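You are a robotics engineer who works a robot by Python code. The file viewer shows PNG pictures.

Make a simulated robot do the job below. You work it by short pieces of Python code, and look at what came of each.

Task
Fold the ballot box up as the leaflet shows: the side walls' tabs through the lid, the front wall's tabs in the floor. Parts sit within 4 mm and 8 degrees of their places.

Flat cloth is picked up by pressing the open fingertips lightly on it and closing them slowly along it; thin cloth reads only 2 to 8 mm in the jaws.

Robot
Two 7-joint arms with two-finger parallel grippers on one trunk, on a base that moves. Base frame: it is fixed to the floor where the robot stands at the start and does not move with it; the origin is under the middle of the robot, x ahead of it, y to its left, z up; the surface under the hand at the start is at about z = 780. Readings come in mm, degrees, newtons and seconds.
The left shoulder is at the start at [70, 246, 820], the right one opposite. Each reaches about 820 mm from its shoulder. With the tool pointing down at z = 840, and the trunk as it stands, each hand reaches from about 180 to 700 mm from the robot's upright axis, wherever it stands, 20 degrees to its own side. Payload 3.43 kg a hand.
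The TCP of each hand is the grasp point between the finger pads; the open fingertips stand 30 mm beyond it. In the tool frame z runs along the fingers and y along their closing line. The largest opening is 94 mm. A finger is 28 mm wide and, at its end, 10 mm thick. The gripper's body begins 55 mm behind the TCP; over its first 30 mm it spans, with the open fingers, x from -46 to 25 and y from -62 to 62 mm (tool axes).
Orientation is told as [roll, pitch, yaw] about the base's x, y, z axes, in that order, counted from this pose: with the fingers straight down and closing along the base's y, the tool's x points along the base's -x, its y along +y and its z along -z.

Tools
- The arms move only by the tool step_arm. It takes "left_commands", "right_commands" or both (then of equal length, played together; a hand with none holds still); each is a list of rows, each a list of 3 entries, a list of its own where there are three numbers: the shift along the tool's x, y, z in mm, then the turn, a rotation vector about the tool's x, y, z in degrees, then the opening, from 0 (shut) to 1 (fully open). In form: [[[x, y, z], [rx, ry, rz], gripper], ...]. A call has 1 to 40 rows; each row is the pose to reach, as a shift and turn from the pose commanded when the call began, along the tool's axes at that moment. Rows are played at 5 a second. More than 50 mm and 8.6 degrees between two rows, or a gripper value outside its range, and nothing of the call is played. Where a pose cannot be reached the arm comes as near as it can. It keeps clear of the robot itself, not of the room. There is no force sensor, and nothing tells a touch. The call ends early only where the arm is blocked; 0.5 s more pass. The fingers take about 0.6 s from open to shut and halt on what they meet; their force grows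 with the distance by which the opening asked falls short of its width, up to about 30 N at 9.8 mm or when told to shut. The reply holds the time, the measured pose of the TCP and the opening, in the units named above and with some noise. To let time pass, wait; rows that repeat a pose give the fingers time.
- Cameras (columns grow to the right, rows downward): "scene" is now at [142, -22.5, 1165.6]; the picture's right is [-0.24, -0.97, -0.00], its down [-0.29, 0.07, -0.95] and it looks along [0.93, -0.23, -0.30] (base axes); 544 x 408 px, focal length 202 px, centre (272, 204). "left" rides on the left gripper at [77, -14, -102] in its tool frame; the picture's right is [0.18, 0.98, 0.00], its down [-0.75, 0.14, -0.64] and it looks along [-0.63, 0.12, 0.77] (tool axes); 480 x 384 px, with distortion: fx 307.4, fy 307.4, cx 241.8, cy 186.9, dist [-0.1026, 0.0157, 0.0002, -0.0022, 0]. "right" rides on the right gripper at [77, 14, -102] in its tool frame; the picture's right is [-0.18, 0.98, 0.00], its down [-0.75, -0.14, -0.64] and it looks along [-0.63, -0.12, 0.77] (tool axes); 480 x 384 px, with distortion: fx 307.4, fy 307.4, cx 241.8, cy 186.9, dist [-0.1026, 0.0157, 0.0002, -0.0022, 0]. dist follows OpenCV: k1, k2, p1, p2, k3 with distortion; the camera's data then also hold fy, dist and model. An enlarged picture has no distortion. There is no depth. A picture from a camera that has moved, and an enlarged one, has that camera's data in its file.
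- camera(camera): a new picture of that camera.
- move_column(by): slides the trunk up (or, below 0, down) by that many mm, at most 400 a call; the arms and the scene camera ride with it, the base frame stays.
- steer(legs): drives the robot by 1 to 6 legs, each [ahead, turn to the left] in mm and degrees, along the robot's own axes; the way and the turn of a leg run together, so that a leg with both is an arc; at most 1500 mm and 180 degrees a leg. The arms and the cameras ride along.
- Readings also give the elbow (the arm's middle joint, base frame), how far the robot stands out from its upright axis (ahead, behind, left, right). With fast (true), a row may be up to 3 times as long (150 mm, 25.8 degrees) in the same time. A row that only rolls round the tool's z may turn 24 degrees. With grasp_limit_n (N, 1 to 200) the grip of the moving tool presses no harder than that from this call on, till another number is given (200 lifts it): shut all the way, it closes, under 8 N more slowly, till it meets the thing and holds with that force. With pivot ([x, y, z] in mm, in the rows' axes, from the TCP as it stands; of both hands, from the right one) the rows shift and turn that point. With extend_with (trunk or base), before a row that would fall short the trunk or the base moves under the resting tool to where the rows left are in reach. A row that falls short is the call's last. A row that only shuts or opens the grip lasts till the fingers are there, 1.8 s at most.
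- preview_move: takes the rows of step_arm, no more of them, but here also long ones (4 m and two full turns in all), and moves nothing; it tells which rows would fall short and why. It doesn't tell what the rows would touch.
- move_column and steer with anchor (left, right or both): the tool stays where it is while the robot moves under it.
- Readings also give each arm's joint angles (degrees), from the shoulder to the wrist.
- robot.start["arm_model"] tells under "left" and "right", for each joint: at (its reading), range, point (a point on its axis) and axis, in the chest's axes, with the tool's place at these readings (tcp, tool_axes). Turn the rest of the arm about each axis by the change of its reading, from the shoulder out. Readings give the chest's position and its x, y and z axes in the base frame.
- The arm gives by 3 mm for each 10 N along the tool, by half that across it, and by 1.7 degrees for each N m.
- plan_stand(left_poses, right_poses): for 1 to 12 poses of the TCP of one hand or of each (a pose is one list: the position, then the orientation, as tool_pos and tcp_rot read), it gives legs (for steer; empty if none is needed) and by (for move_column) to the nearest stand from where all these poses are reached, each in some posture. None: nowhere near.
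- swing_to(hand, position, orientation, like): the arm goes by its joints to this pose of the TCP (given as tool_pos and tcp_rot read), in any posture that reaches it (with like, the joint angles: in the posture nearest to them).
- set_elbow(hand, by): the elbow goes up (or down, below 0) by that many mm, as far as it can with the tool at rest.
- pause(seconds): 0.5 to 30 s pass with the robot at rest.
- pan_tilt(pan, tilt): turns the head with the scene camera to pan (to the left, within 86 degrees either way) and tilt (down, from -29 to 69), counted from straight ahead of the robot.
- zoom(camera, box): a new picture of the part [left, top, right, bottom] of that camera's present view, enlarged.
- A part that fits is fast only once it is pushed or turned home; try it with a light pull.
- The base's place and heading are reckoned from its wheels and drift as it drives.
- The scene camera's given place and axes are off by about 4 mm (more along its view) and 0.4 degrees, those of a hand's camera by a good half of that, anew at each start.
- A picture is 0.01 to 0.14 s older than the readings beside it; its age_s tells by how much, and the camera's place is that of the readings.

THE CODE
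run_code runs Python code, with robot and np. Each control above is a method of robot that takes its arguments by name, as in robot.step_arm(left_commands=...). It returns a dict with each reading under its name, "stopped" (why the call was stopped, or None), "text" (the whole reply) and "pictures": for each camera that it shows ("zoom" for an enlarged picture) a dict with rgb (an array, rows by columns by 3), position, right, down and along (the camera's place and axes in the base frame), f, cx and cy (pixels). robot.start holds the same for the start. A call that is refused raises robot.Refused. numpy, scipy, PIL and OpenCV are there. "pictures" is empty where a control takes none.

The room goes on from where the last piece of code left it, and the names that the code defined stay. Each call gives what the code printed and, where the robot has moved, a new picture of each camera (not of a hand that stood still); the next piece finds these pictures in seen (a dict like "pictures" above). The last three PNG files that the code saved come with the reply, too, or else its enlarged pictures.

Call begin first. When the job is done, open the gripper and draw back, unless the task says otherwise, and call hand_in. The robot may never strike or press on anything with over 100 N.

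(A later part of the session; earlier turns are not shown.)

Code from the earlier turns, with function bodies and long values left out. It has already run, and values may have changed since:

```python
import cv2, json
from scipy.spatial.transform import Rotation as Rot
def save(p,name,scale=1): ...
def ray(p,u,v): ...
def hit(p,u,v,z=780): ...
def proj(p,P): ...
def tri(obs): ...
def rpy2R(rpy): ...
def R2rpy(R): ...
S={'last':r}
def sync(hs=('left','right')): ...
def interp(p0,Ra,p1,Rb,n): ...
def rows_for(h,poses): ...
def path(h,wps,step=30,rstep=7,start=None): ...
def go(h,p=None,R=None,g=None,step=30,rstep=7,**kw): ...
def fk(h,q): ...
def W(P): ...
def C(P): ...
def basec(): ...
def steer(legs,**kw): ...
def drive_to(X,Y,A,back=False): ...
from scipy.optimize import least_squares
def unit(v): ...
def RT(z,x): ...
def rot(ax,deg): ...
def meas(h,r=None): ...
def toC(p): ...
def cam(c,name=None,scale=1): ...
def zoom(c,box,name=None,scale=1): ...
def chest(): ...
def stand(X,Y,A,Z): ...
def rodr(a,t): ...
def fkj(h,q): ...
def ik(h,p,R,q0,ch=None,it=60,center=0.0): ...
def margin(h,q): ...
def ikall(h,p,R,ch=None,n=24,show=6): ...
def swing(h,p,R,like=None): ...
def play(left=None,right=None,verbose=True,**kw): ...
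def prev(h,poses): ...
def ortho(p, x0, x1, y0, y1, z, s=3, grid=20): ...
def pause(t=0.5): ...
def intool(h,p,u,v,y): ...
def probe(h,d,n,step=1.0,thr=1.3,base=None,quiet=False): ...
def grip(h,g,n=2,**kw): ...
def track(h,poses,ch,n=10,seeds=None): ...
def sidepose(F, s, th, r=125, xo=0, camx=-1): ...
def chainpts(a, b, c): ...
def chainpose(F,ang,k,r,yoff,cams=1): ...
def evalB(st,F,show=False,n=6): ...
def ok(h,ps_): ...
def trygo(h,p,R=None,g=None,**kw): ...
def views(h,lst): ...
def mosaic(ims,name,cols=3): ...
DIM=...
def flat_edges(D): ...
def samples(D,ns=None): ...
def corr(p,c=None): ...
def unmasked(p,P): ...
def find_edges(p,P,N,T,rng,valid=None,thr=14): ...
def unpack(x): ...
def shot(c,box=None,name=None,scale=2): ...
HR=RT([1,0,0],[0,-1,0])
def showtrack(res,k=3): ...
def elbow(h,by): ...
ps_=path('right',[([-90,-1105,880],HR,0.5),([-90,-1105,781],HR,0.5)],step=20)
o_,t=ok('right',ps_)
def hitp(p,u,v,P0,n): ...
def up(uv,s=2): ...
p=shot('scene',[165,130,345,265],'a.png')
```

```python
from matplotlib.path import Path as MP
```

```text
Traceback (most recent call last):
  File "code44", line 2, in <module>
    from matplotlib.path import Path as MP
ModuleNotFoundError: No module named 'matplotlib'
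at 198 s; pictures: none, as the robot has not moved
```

```python
DIM.update(tx0=-71.5,tx1=-37.4,ls0=76.3,ls1=81.9,lsx0=148.5,lsx1=184.3,fs0=-111.2,fs1=-105.6,fy0=25.,fy1=54.6)
D=DIM
def mir(pl): return [(x,-y) for x,y in pl][::-1]
sideP=[(D['sx0'],D['wf']),(D['sx0'],D['sh']),(D['tx0'],D['sh']),(D['tx0'],D['sh']+6.5),(D['tx0']+4.5,D['th']),(D['tx1']-4.5,D['th']),(D['tx1'],D['sh']+6.5),(D['tx1'],D['sh']),(D['sx1'],D['sh']),(D['sx1'],D['wf'])]
rect=lambda x0,x1,y0,y1:[(x0,y0),(x0,y1),(x1,y1),(x1,y0)]
fr=[(D['x2'],D['wfr']),(D['x3'],D['wfr']),(D['x3'],53.2),(D['x3']+3,51.4),(D['x3']+3,28),(D['x3'],26.2)]
POLY={'floor':rect(-D['Lf'],0,-D['wf'],D['wf']),'L':sideP,'R':mir(sideP),'back':rect(0,D['x1'],-D['wb'],D['wb']),'lid':rect(D['x1']-1.5,D['x2'],-D['wl'],D['wl']),'front':fr+mir(fr)}
HOLES={'floor':[rect(D['fs0'],D['fs1'],D['fy0'],D['fy1']),rect(D['fs0'],D['fs1'],-D['fy1'],-D['fy0'])],'lid':[rect(D['lsx0'],D['lsx1'],D['ls0'],D['ls1']),rect(D['lsx0'],D['lsx1'],-D['ls1'],-D['ls0'])]}
def mk_samples():
    out={}
    for k,pl in POLY.items():
        P=[];N=[];T=[]
        for pi,pg in enumerate([pl]+HOLES.get(k,[])):
            pg=np.array(pg,float);cv=pg.astype(np.float32)
            for a,b in zip(pg,np.roll(pg,-1,0)):
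                L=np.linalg.norm(b-a)
                if L<9: continue
                t=(b-a)/L;n=np.array([t[1],-t[0]])
                inside=cv2.pointPolygonTest(cv,tuple(float(v) for v in (a+b)/2+n*0.5),False)>0
                if inside!=(pi>0): n=-n
                m=max(1,int((L-6)/5))
                for s in (np.linspace(4,L-4,m) if m>1 else [L/2]):
                    q=a+t*s
                    if pi==0 and any(k2!=k and cv2.pointPolygonTest(np.array(p2,np.float32),tuple(float(v) for v in q+n*1.2),False)>=0 for k2,p2 in POLY.items()): continue
                    P.append([*q,0]);N.append([*n,0]);T.append([*t,0])
        out[k]=(np.array(P),np.array(N),np.array(T))
    return out
SM=mk_samples()
def about(ax,deg,p): R=rodr(np.array(ax,float),np.radians(deg));p=np.array(p,float);return R,p-R@p
def comp(A,B): return A[0]@B[0],A[0]@B[1]+A[1]
NAMES=['x','y','z','rx','ry','rz','L','R','back','lid','front']
def frames(s):
    F=(Rot.from_euler('xyz',s[3:6],degrees=True).as_matrix(),np.array(s[:3],float));T={'floor':F}
    T['L']=comp(F,about([1,0,0],s[6],[0,D['wf'],0]));T['R']=comp(F,about([-1,0,0],s[7],[0,-D['wf'],0]))
    T['back']=comp(F,about([0,-1,0],s[8],[0,0,0]));T['lid']=comp(T['back'],about([0,-1,0],s[9],[D['x1'],0,0]));T['front']=comp(T['lid'],about([0,-1,0],s[10],[D['x2'],0,0]))
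    return T
def mp(s,k,P): R,t=frames(s)[k];return np.array(P,float)@R.T+t
def hits(T,o,P,skip):
    # smallest ray parameter (1 = at P) at which another panel is met
    best=np.full(len(P),np.inf)
    for k,(R,t) in T.items():
        if k==skip: continue
        ol=(o-t)@R;dl=(P-o)@R;cv=np.array(POLY[k],np.float32)
        lam=(1.5*np.sign(ol[2])-ol[2])/dl[:,2];X=ol+lam[:,None]*dl
        ins=np.array([l>0 and cv2.pointPolygonTest(cv,(float(a),float(b)),True)>-2 for l,(a,b,_) in zip(lam,X)])
        best=np.where(ins&(lam<best),lam,best)
    return best
def hand_occl(o,P,skip=None):
    bad=np.zeros(len(P),bool)
    for h,(tp,R,w) in HANDS.items():
        ol=(o-tp)@R;dl=(P-o)@R
        boxes=[([-16,-w/2-17,-56],[16,-w/2+3,32]),([-16,w/2-3,-56],[16,w/2+17,32])]
        if h!=skip: boxes+=[([-48,-64,-135],[32,64,-53]),([-50,-50,-240],[50,50,-135]),([40,-35,-135],[100,35,-85])]
        for lo,hi in boxes:
            with np.errstate(all='ignore'):
                a=(np.array(lo)-ol)/dl;b=(np.array(hi)-ol)/dl
            t0=np.minimum(a,b).max(1);t1=np.maximum(a,b).min(1)
            bad|=(t0<t1)&(t1>0)&(t0<1.02)
    return bad
def shot(c,box=None,name=None,scale=2):
    p=cam(c) if box is None else zoom(c,box)
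    p['hands']={h:(*meas(h),S['last'][h+'_grip_width']) for h in ('left','right')}
    p['cam']=c;p=corr(p)
    if name: save(p,name,scale)
    return p
BODY={'right':np.array([(0,384),(15,330),(55,250),(432,205),(480,270),(480,384)],np.float32),'left':np.array([(0,384),(0,300),(50,205),(440,248),(480,340),(480,384)],np.float32)}
def body_ok(p,P):
    if p['cam']=='scene': return np.ones(len(P),bool)
    q=dict(p);q.update(f=307.4,fy=307.4,cx=241.8,cy=186.9,dist=[-0.1026,0.0157,0.0002,-0.0022,0])
    return np.array([cv2.pointPolygonTest(BODY[p['cam']],(float(u),float(v)),False)<0 for u,v in proj(q,P)])
def collect(p,s,rng,panels=None):
    global HANDS
    HANDS=p['hands'];T=frames(s);out=[]
    for k,(R,t) in T.items():
        if panels and k not in panels: continue
        ol=(p['position']-t)@R
        P,N,Tn=SM[k];Pl=P+[0,0,1.5*np.sign(ol[2])];Pw=Pl@R.T+t
        graz=abs(ol[2])/np.linalg.norm(Pw-p['position'],axis=1)
        lam=hits(T,p['position'],Pw,k)
        val=(lam>0.985)&~hand_occl(p['position'],Pw,p['cam'])&body_ok(p,Pw)&(graz>0.08)
        cut=((ol-Pl)*N).sum(1)/np.linalg.norm(ol-Pl,axis=1)>0.2
        val&=cut|~np.isfinite(lam)
        g,uv,n=find_edges(p,Pw,N@R.T,Tn@R.T,rng,val,thr=10)
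        out.append((k,Pl[g],uv[g],n[g]))
    return out
def fit(pics,s0,free=None,rngs=(12,6,3,2),prior=None,panels=None,show=True):
    s0=np.array(s0,float);s=s0.copy();idx=[NAMES.index(k) for k in (free or NAMES)]
    sig=np.array([5,5,5,3,3,3,20,20,20,20,20.]) if prior is None else np.array(prior,float)
    for rng in rngs:
        obs=[collect(p,s,rng,panels) for p in pics]
        def res(x,split=False):
            s1=s.copy();s1[idx]=x;T=frames(s1);out=[]
            for p,ob in zip(pics,obs):
                for k,Pl,uv,n in ob:
                    if len(Pl): out.append((p['cam'],k,((proj(p,Pl@T[k][0].T+T[k][1])-uv)*n).sum(1)))
            if split: return out
            return np.concatenate([o[2] for o in out]+[(x-s0[idx])/sig[idx]])
        s[idx]=least_squares(res,s[idx],loss='cauchy' if rng<=6 else 'soft_l1',f_scale=max(0.7,rng/4)).x
    if show: print({k:round(float(v),2) for k,v in zip(NAMES,s)},'\n  ',[(c[0],k,len(r),round(float(np.median(np.abs(r))),1)) for c,k,r in res(s[idx],True)])
    return s
def overlay(p,s,scale=2,name=None):
    im=cv2.resize(np.ascontiguousarray(p['rgb']),None,fx=scale,fy=scale,interpolation=cv2.INTER_CUBIC);T=frames(s)
    for k,(R,t) in T.items():
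        ol=(p['position']-t)@R
        for pg in [POLY[k]]+HOLES.get(k,[]):
            pg=np.array(pg);pts=np.concatenate([np.linspace(a,b,max(2,int(np.linalg.norm(a-b)/3))) for a,b in zip(pg,np.roll(pg,-1,0))])
            Pw=np.c_[pts,np.full(len(pts),1.5*np.sign(ol[2]))]@R.T+t
            d=Pw-p['position'];keep=(d@p['along']>0.55*np.linalg.norm(d,axis=1))&(hits(T,p['position'],Pw,k)>0.985)
            for u,v in (proj(p,Pw[keep])+0.5)*scale-0.5 if keep.any() else []:
                if abs(u)<5000 and abs(v)<5000: cv2.circle(im,(int(round(u)),int(round(v))),1,(255,0,0),-1)
    if name: save(im,name)
    return im
trygo('left',[0,-790,940],RT([0.1,-0.9,-0.35],[0,0,1]));pause()
p=shot('scene',[165,130,345,265]);pl=shot('left')
st=fit([p,pl],[70,-1049,864,0,0,-0.6,0,0,-2,-1,0])
overlay(p,st,name='a.png');overlay(pl,st,name='b.png');
```

```text
left at [  -1.  -789.9  941. ] err [-1.   0.1  1. ] roterr [ 0.1 -0.1 -0.4] grip 93.8 q [150.  46. -13.  97.  58. -89.  74.] elb [-271. -655. 1225.]
{'x': 71.14, 'y': -1049.16, 'z': 861.01, 'rx': 0.04, 'ry': 0.44, 'rz': -0.66, 'L': -0.25, 'R': 0.49, 'back': -2.17, 'lid': 0.65, 'front': -1.24} 
   [('s', 'floor', 32, 0.2), ('s', 'L', 53, 0.2), ('s', 'R', 53, 0.1), ('s', 'back', 42, 0.3), ('s', 'lid', 66, 0.1), ('s', 'front', 63, 0.2), ('l', 'floor', 21, 0.3), ('l', 'L', 48, 0.3), ('l', 'back', 21, 0.1), ('l', 'lid', 24, 0.2)]
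at 200 s; pictures: scene, left, a.png, b.png
```

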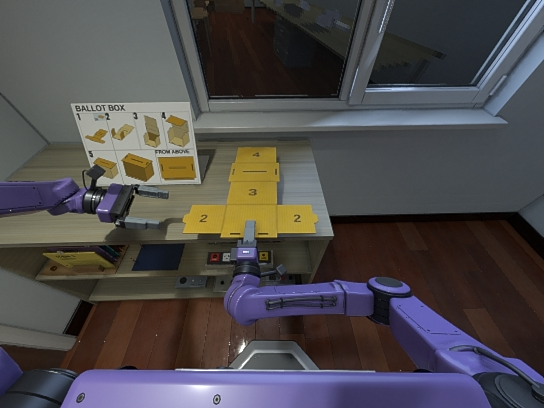

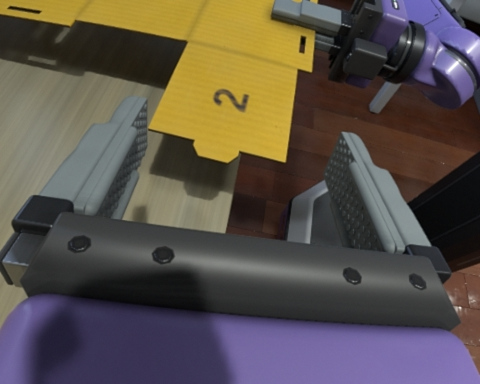

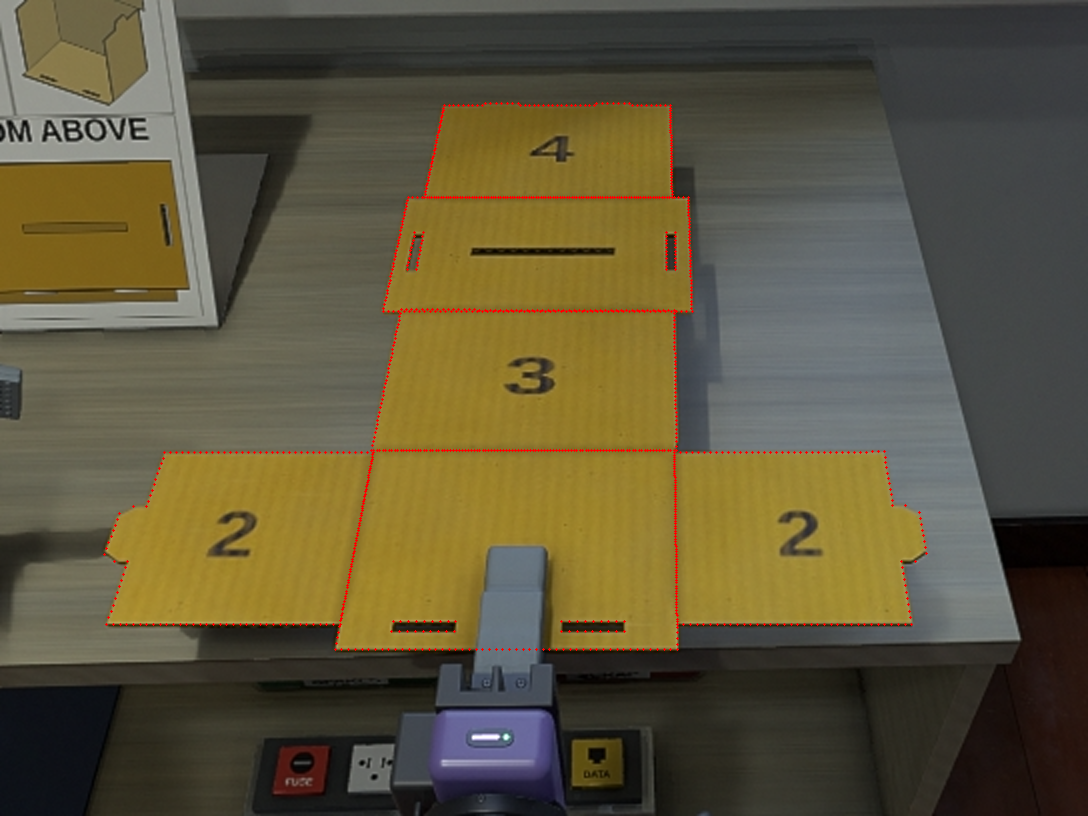

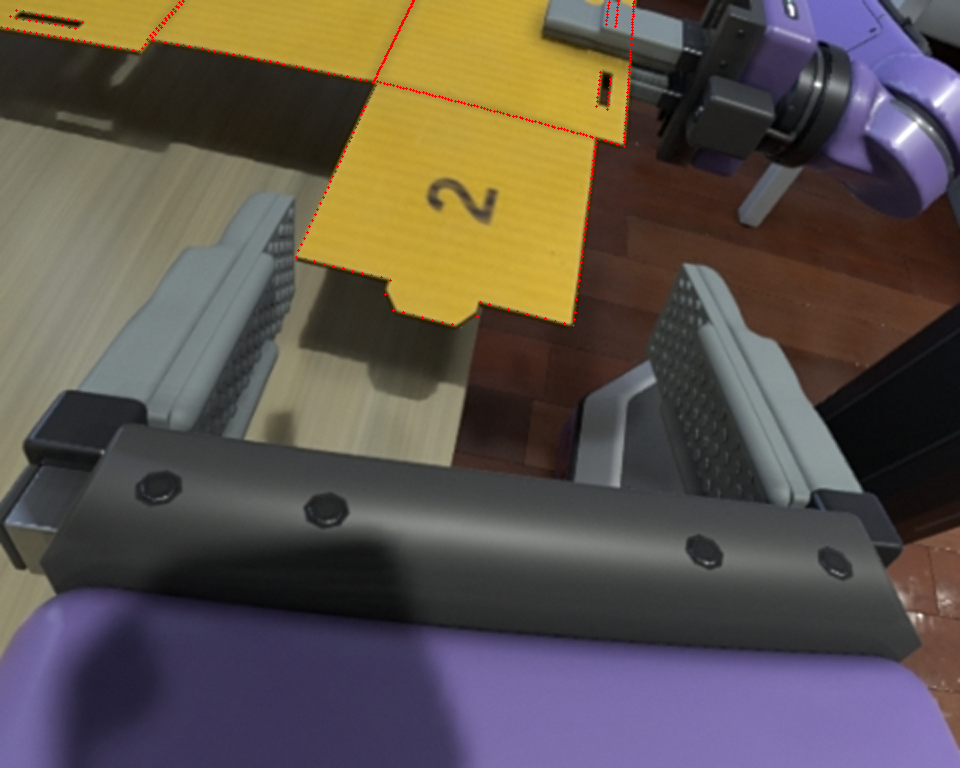

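```python
def FF(s): T=frames(s)['floor'];return T[1],T[0]
def sidepose(F,s,th,r=125,xo=0,camx=-1):
    o,R=F;d=np.array([0,s*np.cos(np.radians(th)),np.sin(np.radians(th))])
    return o+R@(np.array([-54.5+xo,s*D['wf'],0])+r*d),R@RT(-d,[camx,0,0])
F=FF(st)
P,R=sidepose(F,1,0,185)
ps_=path('left',[(P+[0,0,70],R,0.35)]);o_,t=ok('left',ps_);print(t)
if o_: play(left=ps_)
elbow('left',-120)
trygo('left',P,R,0.35,step=15)
arc=[(*sidepose(F,1,0,125),0.35)]+[(*sidepose(F,1,t,125),0.15) for t in range(0,115,5)]
prev('left',arc)
pause();pl=shot('left',None,'a.png')
```

```text
every row is in reach
left at [  20.8 -785.4  933.1] err [ 1.1 -1.1  1.5] roterr [-0.   0.2 -0.2] grip 32.3 q [ 119.   62.   22.   78.   61. -110.    0.] elb [-252. -617. 1118.]
elbow [-307. -602. 1001.] [  44.   72.  125.   78.   23. -105.   22.]
left at [  20.4 -783.   862.4] err [0.8 1.2 0.8] roterr [-0.1  0.2 -0.2] grip 32.3 q [  45.   67.  116.   70.   25. -108.   15.] elb [-289. -610.  983.]
every row is in reach
at 208 s; pictures: scene, left, a.png
```

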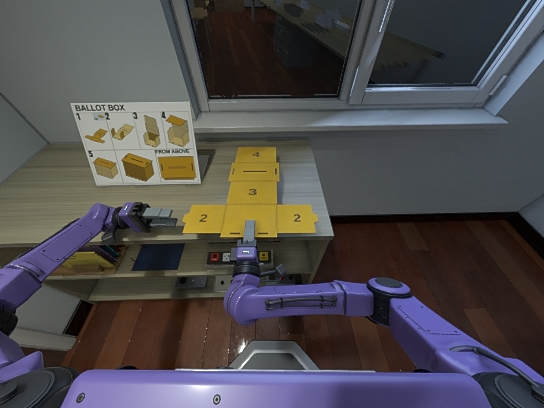

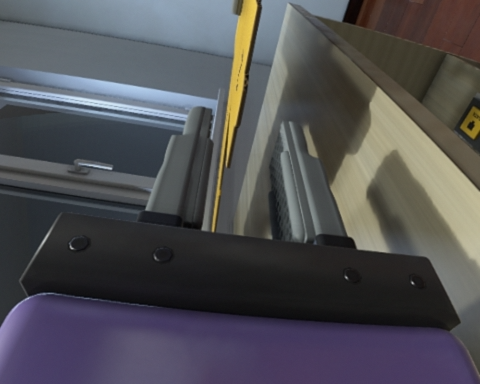

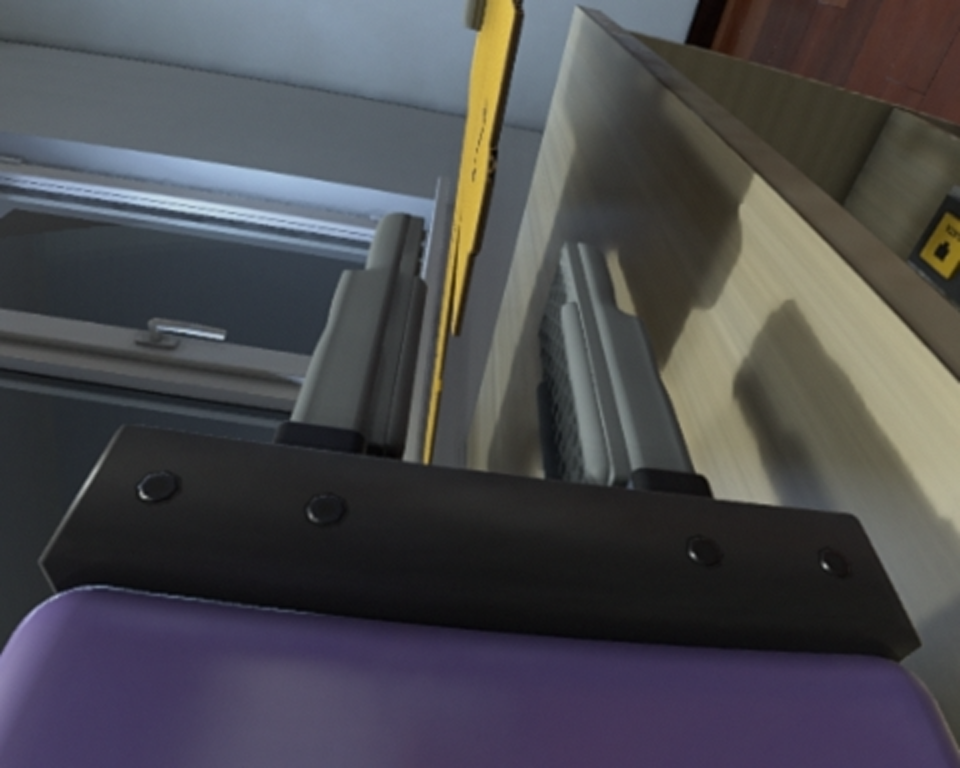

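```python
go('left',*sidepose(F,1,0,125),0.35,step=15)
grip('left',0.15)
play(left=[(*sidepose(F,1,t,125),0.15) for t in np.arange(2,45.1,3.07)])
pause();SB=[165,110,345,245+20]
SB=[165,130,345,265]
p=shot('scene',SB);s1=st.copy();s1[6]=43
s1=fit([p],s1);overlay(p,s1,name='a.png')
grip('left',0.8,n=3);pause(1)
p=shot('scene',SB);s2=s1.copy();s2[6]=33
s2=fit([p],s2,rngs=(25,12,6,3,2));overlay(p,s2,name='b.png');print(meas('right')[0])
```

```text
left at [  19.4 -842.4  862.5] err [0.4 1.8 0.9] roterr [-0.   0.2 -0.2] grip 32.3 q [ 42.  66. 118.  80.  17. -94.  10.] elb [-293. -612.  979.]
left at [  19.7 -842.1  862. ] err [0.7 2.2 0.4] roterr [ 0.1 -0.1 -0.1] grip 14.3 q [ 42.  66. 118.  80.  18. -94.   9.] elb [-291. -615.  980.]
left at [  18.  -881.5  952.4] err [-1.2 -0.6  2.5] roterr [0.1 0.1 0.1] grip 14.6 q [ 69.  71. 116. 103. -29. -90.  54.] elb [-278. -603. 1044.]
{'x': 70.34, 'y': -1048.93, 'z': 862.33, 'rx': 0.32, 'ry': 0.64, 'rz': -0.6, 'L': 42.95, 'R': 0.24, 'back': -1.78, 'lid': 0.49, 'front': -1.23} 
   [('s', 'floor', 32, 0.1), ('s', 'L', 45, 0.1), ('s', 'R', 53, 0.1), ('s', 'back', 42, 0.2), ('s', 'lid', 66, 0.1), ('s', 'front', 63, 0.1)]
left at [  18.2 -881.   952. ] err [-1.1 -0.1  2.1] roterr [0.1 0.1 0.1] grip 74.9 q [ 69.  71. 116. 102. -29. -90.  54.] elb [-279. -604. 1044.]
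{'x': 70.48, 'y': -1048.95, 'z': 861.81, 'rx': 0.06, 'ry': 0.76, 'rz': -0.62, 'L': 28.94, 'R': 0.28, 'back': -1.64, 'lid': 0.3, 'front': -1.12} 
   [('s', 'floor', 32, 0.1), ('s', 'L', 39, 0.1), ('s', 'R', 53, 0.2), ('s', 'back', 42, 0.2), ('s', 'lid', 66, 0.1), ('s', 'front', 63, 0.1)]
[  -29.7 -1049.    865.9]
at 217 s; pictures: scene, left, a.png, b.png
```

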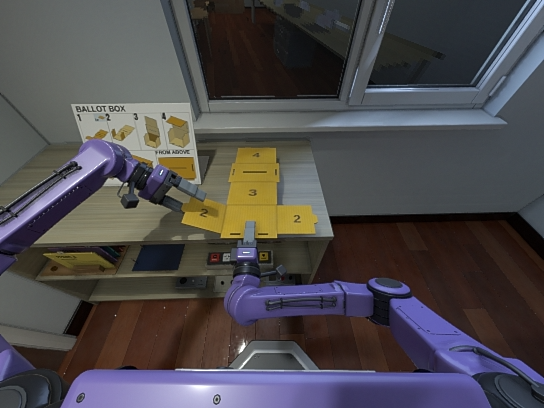

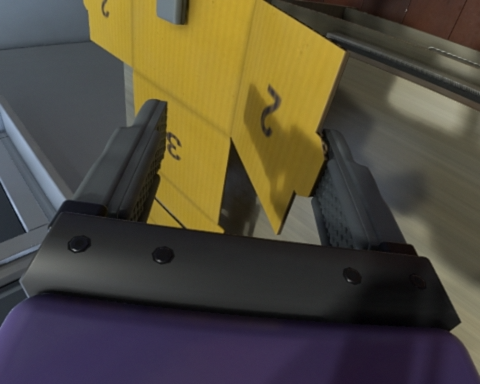

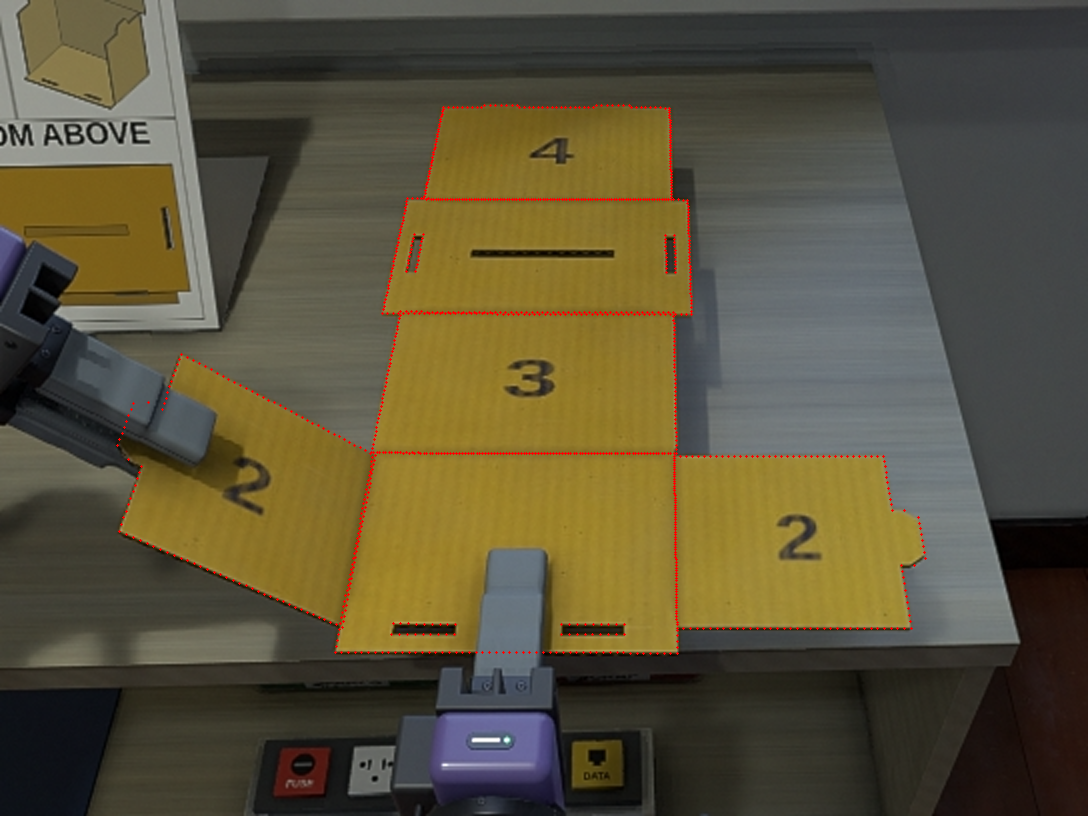

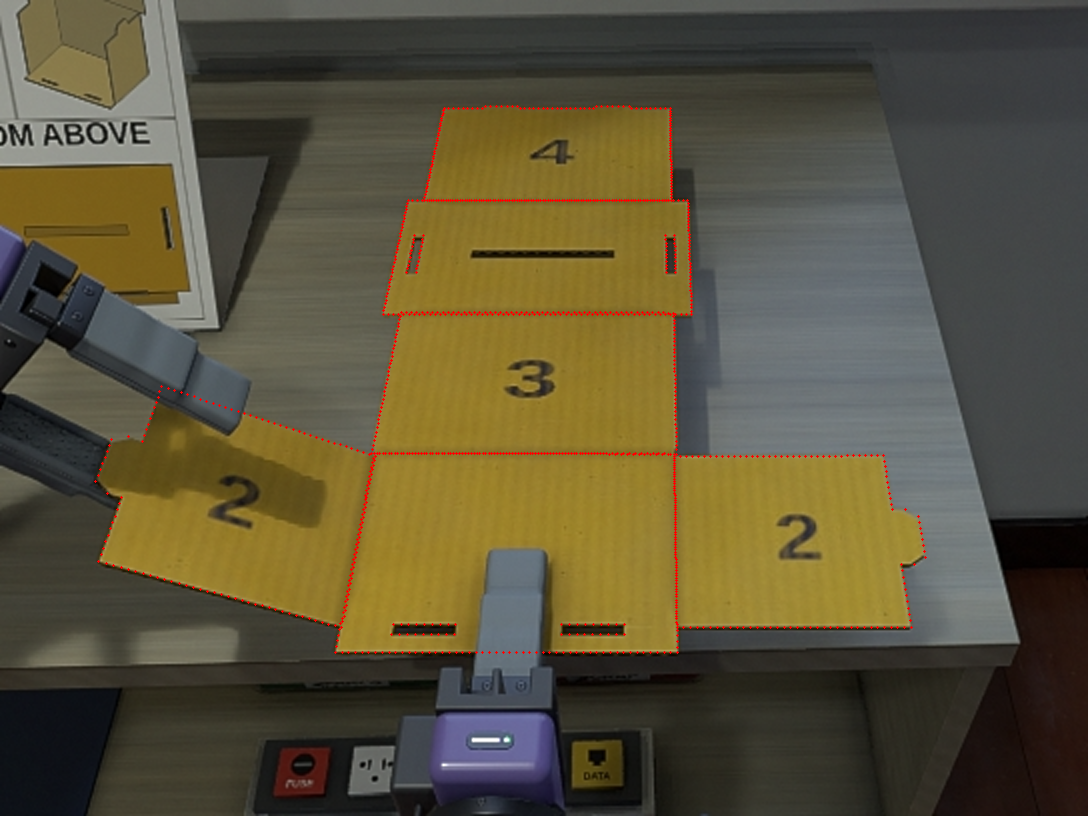

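```python
play(left=[(*sidepose(F,1,t,125),0.8) for t in np.arange(42,24,-3)])
pause(1)
p=shot('scene',SB);s3=s2.copy();s3[6]=24
s3=fit([p],s3,rngs=(25,12,6,3,2));overlay(p,s3,name='a.png')
pause(10)
p=shot('scene',SB);s3=fit([p],s3)
```

```text
left at [  18.9 -857.3  920.7] err [-0.3  0.6  2.4] roterr [-0.  -0.1 -0.2] grip 74.9 q [ 59.  74. 116.  96. -12. -84.  31.] elb [-299. -596. 1030.]
{'x': 70.52, 'y': -1048.88, 'z': 861.57, 'rx': -0.07, 'ry': 0.86, 'rz': -0.61, 'L': 20.61, 'R': 0.31, 'back': -1.65, 'lid': 0.38, 'front': -1.24} 
   [('s', 'floor', 32, 0.1), ('s', 'L', 45, 0.1), ('s', 'R', 53, 0.2), ('s', 'back', 42, 0.2), ('s', 'lid', 66, 0.1), ('s', 'front', 63, 0.1)]
{'x': 70.52, 'y': -1048.89, 'z': 861.55, 'rx': -0.06, 'ry': 0.86, 'rz': -0.62, 'L': 20.6, 'R': 0.32, 'back': -1.63, 'lid': 0.3, 'front': -1.22} 
   [('s', 'floor', 32, 0.1), ('s', 'L', 45, 0.1), ('s', 'R', 53, 0.2), ('s', 'back', 42, 0.2), ('s', 'lid', 66, 0.1), ('s', 'front', 63, 0.1)]
at 230 s; pictures: scene, left, a.png
```

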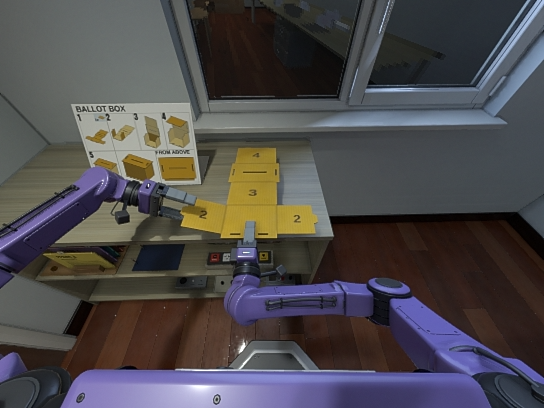

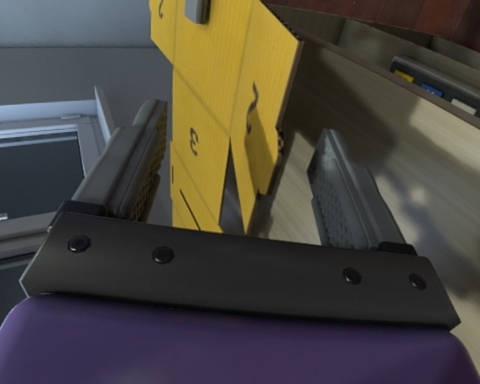

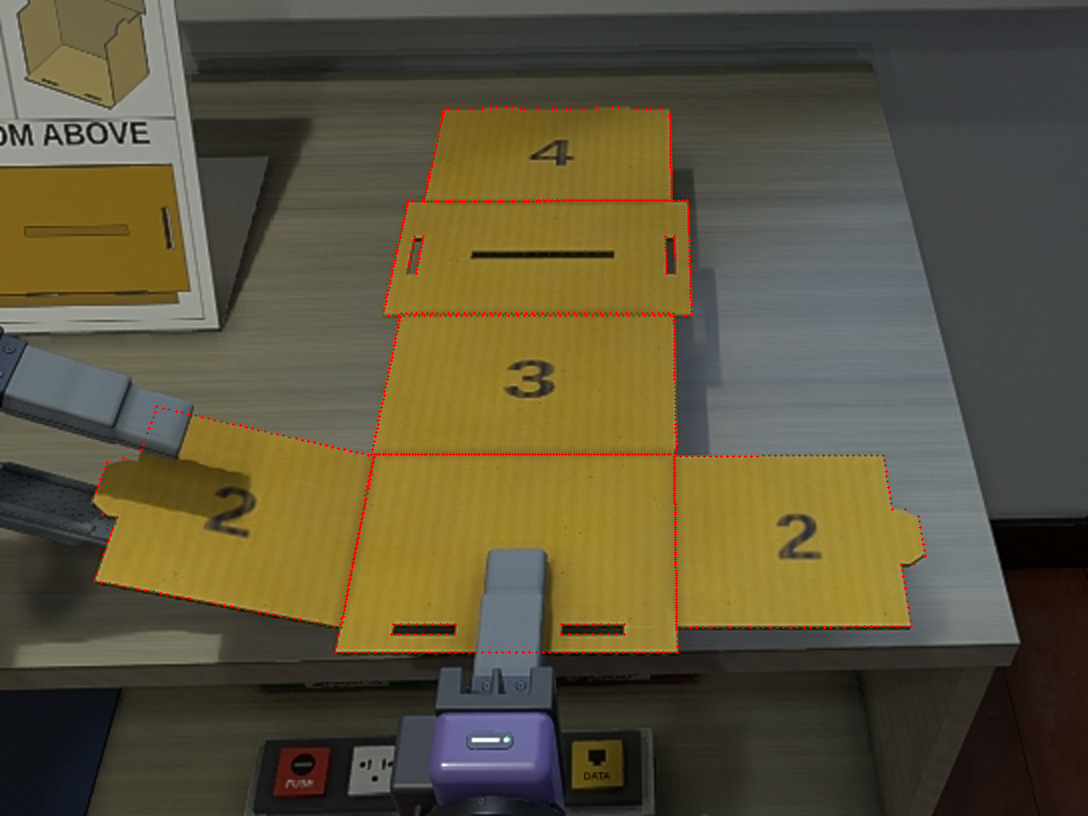

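```python
def arc(h,F,s,t0,t1,g,r=125,step=3):
    n=max(1,int(np.ceil(abs(t1-t0)/step)))
    return play(**{h:[(*sidepose(F,s,t,r),g) for t in np.linspace(t0,t1,n+1)[1:]]})
grip('left',0.15,n=3)
arc('left',F,1,27,97,0.15)
pause()
SB=[175,125,335,245+20]
p=shot('scene',[165,130,345,265]);s1=s3.copy();s1[6]=95
s1=fit([p],s1);overlay(p,s1,name='a.png')
arc('left',F,1,97,80,0.15);grip('left',0.6,n=3);arc('left',F,1,80,72,0.6);pause(1)
p=shot('scene',[165,130,345,265]);s2=s1.copy();s2[6]=72
s2=fit([p],s2,rngs=(25,12,6,3,2));overlay(p,s2,name='b.png')
```

```text
left at [  19.2 -857.9  920.4] err [-0.1 -0.   2.1] roterr [ 0.1 -0.2 -0.1] grip 14.3 q [ 59.  74. 116.  96. -12. -84.  31.] elb [-299. -596. 1030.]
left at [  17.4 -984.3  986.8] err [-0.9  0.3  1.3] roterr [ 0.1 -0.  -0.3] grip 14.4 q [ 102.   36.   91.   99.  -35. -130.  109.] elb [-153. -725. 1130.]
{'x': 70.95, 'y': -1049.14, 'z': 861.04, 'rx': -0.02, 'ry': 0.81, 'rz': -0.76, 'L': 95.94, 'R': 0.1, 'back': -2.05, 'lid': 0.71, 'front': -0.9} 
   [('s', 'floor', 32, 0.1), ('s', 'L', 25, 0.1), ('s', 'R', 53, 0.1), ('s', 'back', 21, 0.2), ('s', 'lid', 33, 0.1), ('s', 'front', 37, 0.0)]
left at [  19.  -947.4  986.5] err [0.2 0.2 1.9] roterr [ 0.3 -0.1 -0.3] grip 14.3 q [  93.   50.  102.  103.  -38. -118.   95.] elb [-188. -666. 1091.]
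left at [  19.2 -947.3  986.2] err [0.5 0.3 1.6] roterr [ 0.2 -0.1 -0.3] grip 56.9 q [  93.   50.  102.  103.  -38. -118.   95.] elb [-190. -671. 1091.]
left at [  19.  -932.9  982.7] err [ 0.1 -2.2  2.3] roterr [ 0.2 -0.  -0. ] grip 56.9 q [  89.   56.  106.  105.  -39. -111.   87.] elb [-212. -644. 1078.]
{'x': 70.15, 'y': -1048.93, 'z': 862.03, 'rx': -0.03, 'ry': 0.92, 'rz': -0.63, 'L': 61.98, 'R': 0.3, 'back': -1.79, 'lid': 0.44, 'front': -1.09} 
   [('s', 'floor', 32, 0.1), ('s', 'L', 32, 0.1), ('s', 'R', 53, 0.1), ('s', 'back', 42, 0.2), ('s', 'lid', 66, 0.1), ('s', 'front', 63, 0.1)]
at 242 s; pictures: scene, left, a.png, b.png
```

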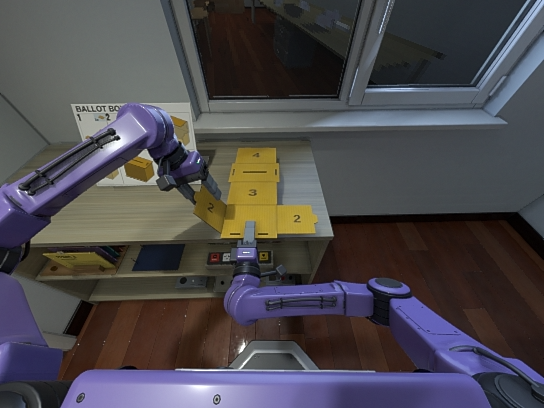

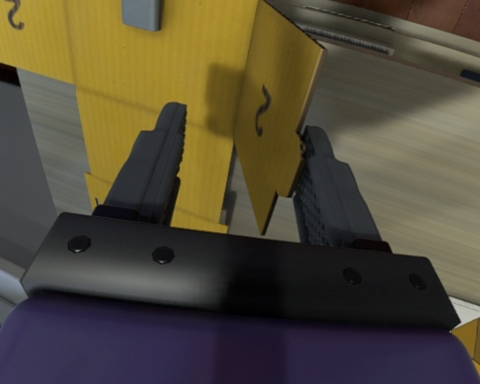

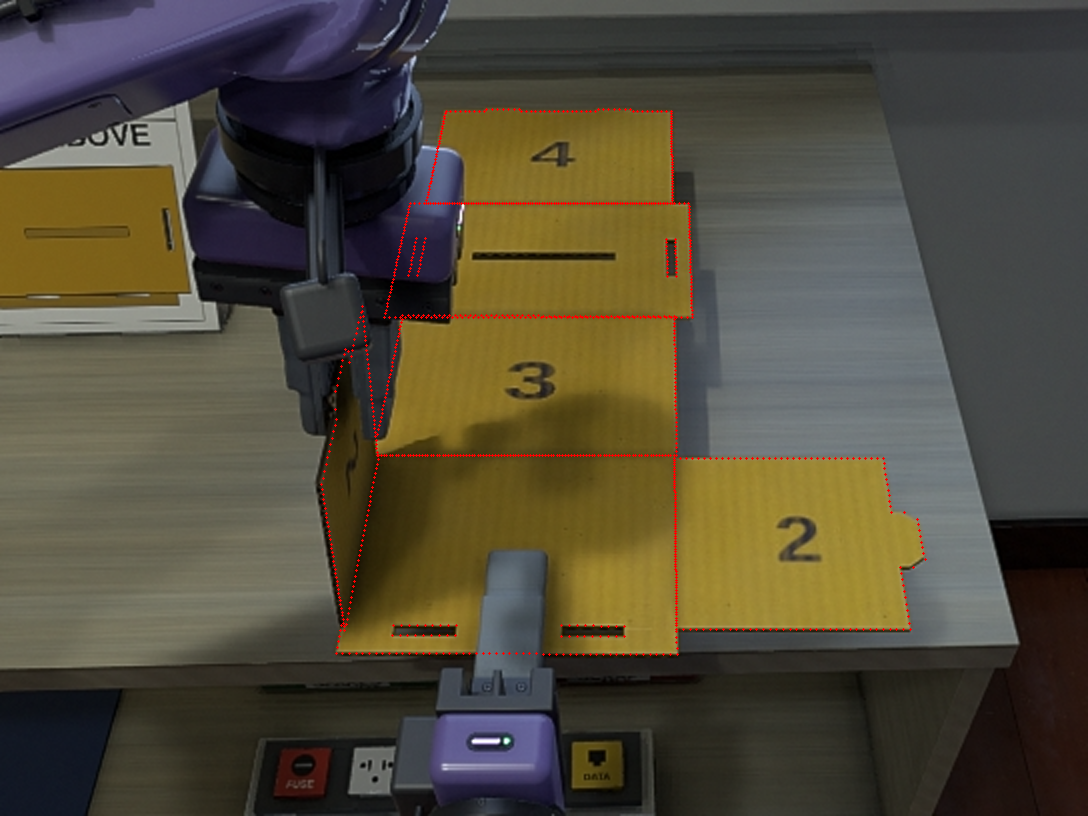

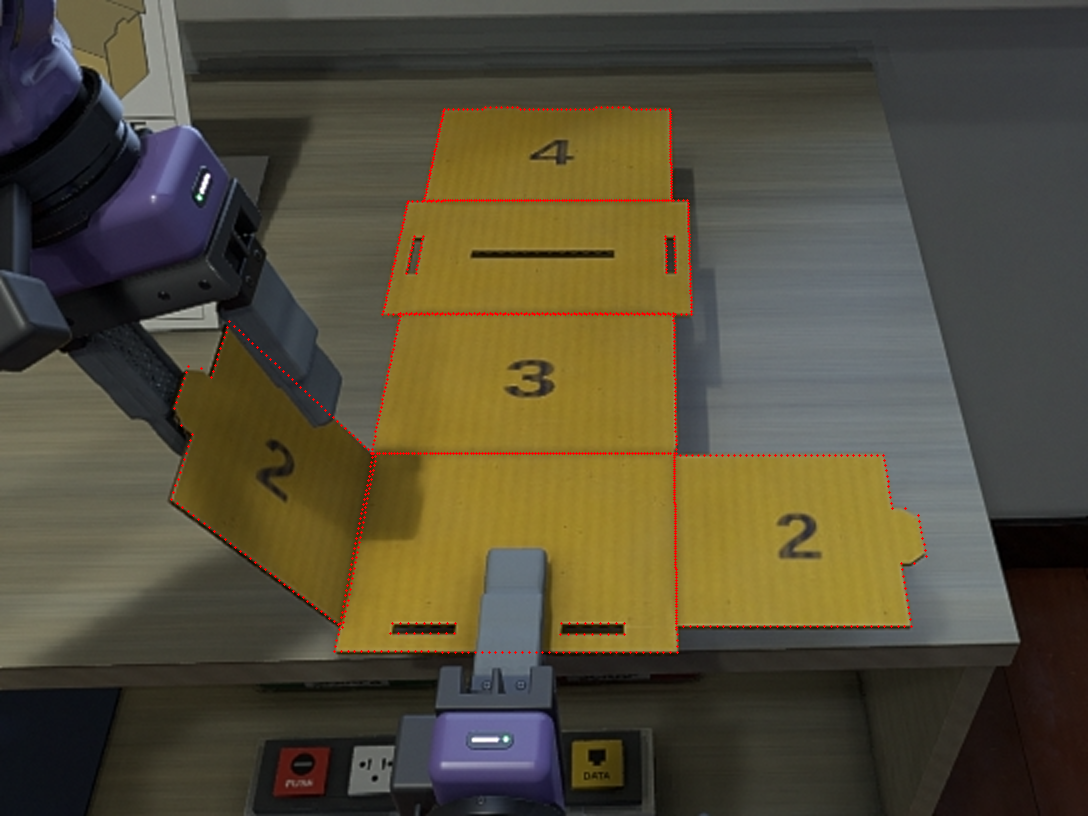

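```python
def look(s,guess={},box=[165,130,345,265],name='a.png',**kw):
    p=shot('scene',box);s=s.copy()
    for k,v in guess.items(): s[NAMES.index(k)]=v
    s=fit([p],s,**kw)
    if name: overlay(p,s,name=name)
    return s
arc('left',F,1,72,58,0.6);pause(1)
s2=look(s2,rngs=(20,12,6,3,2))
```

```text
left at [  18.6 -903.7  968.8] err [-0.6 -0.6  1.3] roterr [-0.1  0.1 -0.1] grip 56.9 q [  78.   65.  113.  104.  -36. -100.   70.] elb [-249. -620. 1057.]
{'x': 70.22, 'y': -1048.93, 'z': 862.0, 'rx': -0.07, 'ry': 0.86, 'rz': -0.62, 'L': 61.88, 'R': 0.21, 'back': -1.88, 'lid': 0.56, 'front': -1.18} 
   [('s', 'floor', 32, 0.1), ('s', 'L', 35, 0.2), ('s', 'R', 53, 0.1), ('s', 'back', 42, 0.2), ('s', 'lid', 66, 0.1), ('s', 'front', 63, 0.1)]
at 244 s; pictures: scene, left, a.png
```

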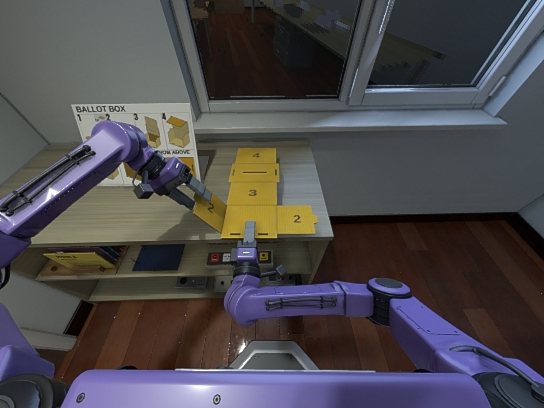

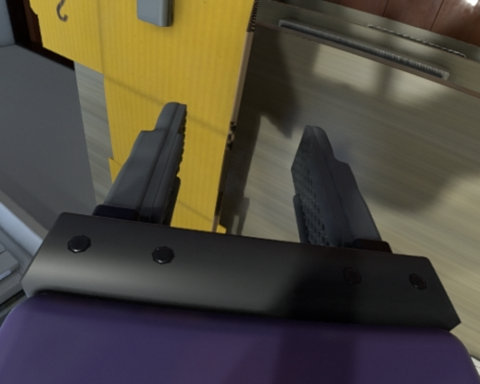

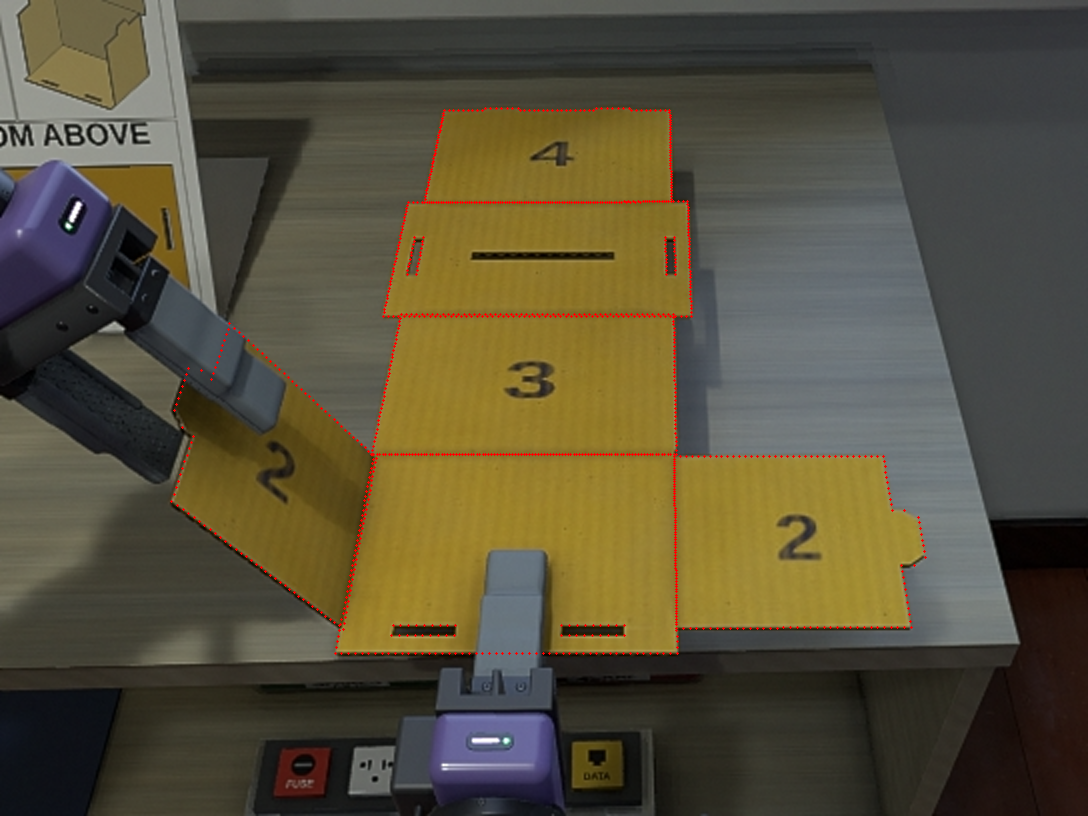

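```python
def pushpose(F,s,th,gap=36,rc=98,psi=None,xo=0):
    o,R=F
    if psi is None: psi=min(th,60+0.45*(th-60))
    u=lambda t:np.array([0,s*np.cos(np.radians(t)),np.sin(np.radians(t))])
    c=np.array([-54.5+xo,s*D['wf'],0])+rc*u(th)+1.5*u(th-90)   # contact point on outer face
    tcp=c+30*u(psi)-gap/2*u(psi-90)
    return o+R@tcp,R@RT(-u(psi),[-1,0,0])
def push(h,F,s,ths,gap=36,**kw):
    return play(**{h:[(*pushpose(F,s,t,gap,**kw),gap/94) for t in ths]})
F=FF(s2)
poses=[(*pushpose(F,1,t),36/94) for t in np.arange(56,136,4)];prev('left',poses)
go('left',*pushpose(F,1,56),36/94,step=6)
push('left',F,1,list(np.arange(59,119,3))+[120,121,122,122]);pause()
s1=look(s2,{'L':122},rngs=(20,12,6,3,2),name='b.png')
push('left',F,1,np.arange(119,72,-3));pause()
s2=look(s2,{'L':82},rngs=(20,12,6,3,2))
```

```text
every row is in reach
left at [  18.1 -910.2  980. ] err [-0.8  0.8  2. ] roterr [ 0.2 -0.3 -0.3] grip 35.7 q [ 79.  64. 113. 104. -35. -99.  71.] elb [-246. -622. 1058.]
left at [   16.5 -1038.2   979. ] err [-1.1 -1.8  1.7] roterr [-0.2  0.   0.1] grip 36.2 q [  98.   33.   95.   97.  -40. -120.  106.] elb [-140. -737. 1114.]
{'x': 70.83, 'y': -1049.19, 'z': 860.89, 'rx': -0.07, 'ry': 0.86, 'rz': -0.75, 'L': 123.37, 'R': 0.08, 'back': -2.18, 'lid': 0.75, 'front': -0.99} 
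   [('s', 'floor', 32, 0.1), ('s', 'L', 23, 0.1), ('s', 'R', 53, 0.0), ('s', 'back', 25, 0.2), ('s', 'lid', 33, 0.0), ('s', 'front', 26, 0.1)]
left at [  17.  -946.1  992.9] err [-1.7 -1.3  1.7] roterr [-0.  -0.1 -0.2] grip 35.9 q [  87.   56.  109.  104.  -37. -107.   85.] elb [-211. -647. 1073.]
{'x': 70.23, 'y': -1048.92, 'z': 861.87, 'rx': -0.04, 'ry': 0.93, 'rz': -0.62, 'L': 84.03, 'R': 0.25, 'back': -1.69, 'lid': 0.28, 'front': -1.02} 
   [('s', 'floor', 32, 0.2), ('s', 'L', 30, 0.2), ('s', 'R', 53, 0.2), ('s', 'back', 41, 0.2), ('s', 'lid', 66, 0.1), ('s', 'front', 63, 0.1)]
at 255 s; pictures: scene, left, b.png, a.png
```

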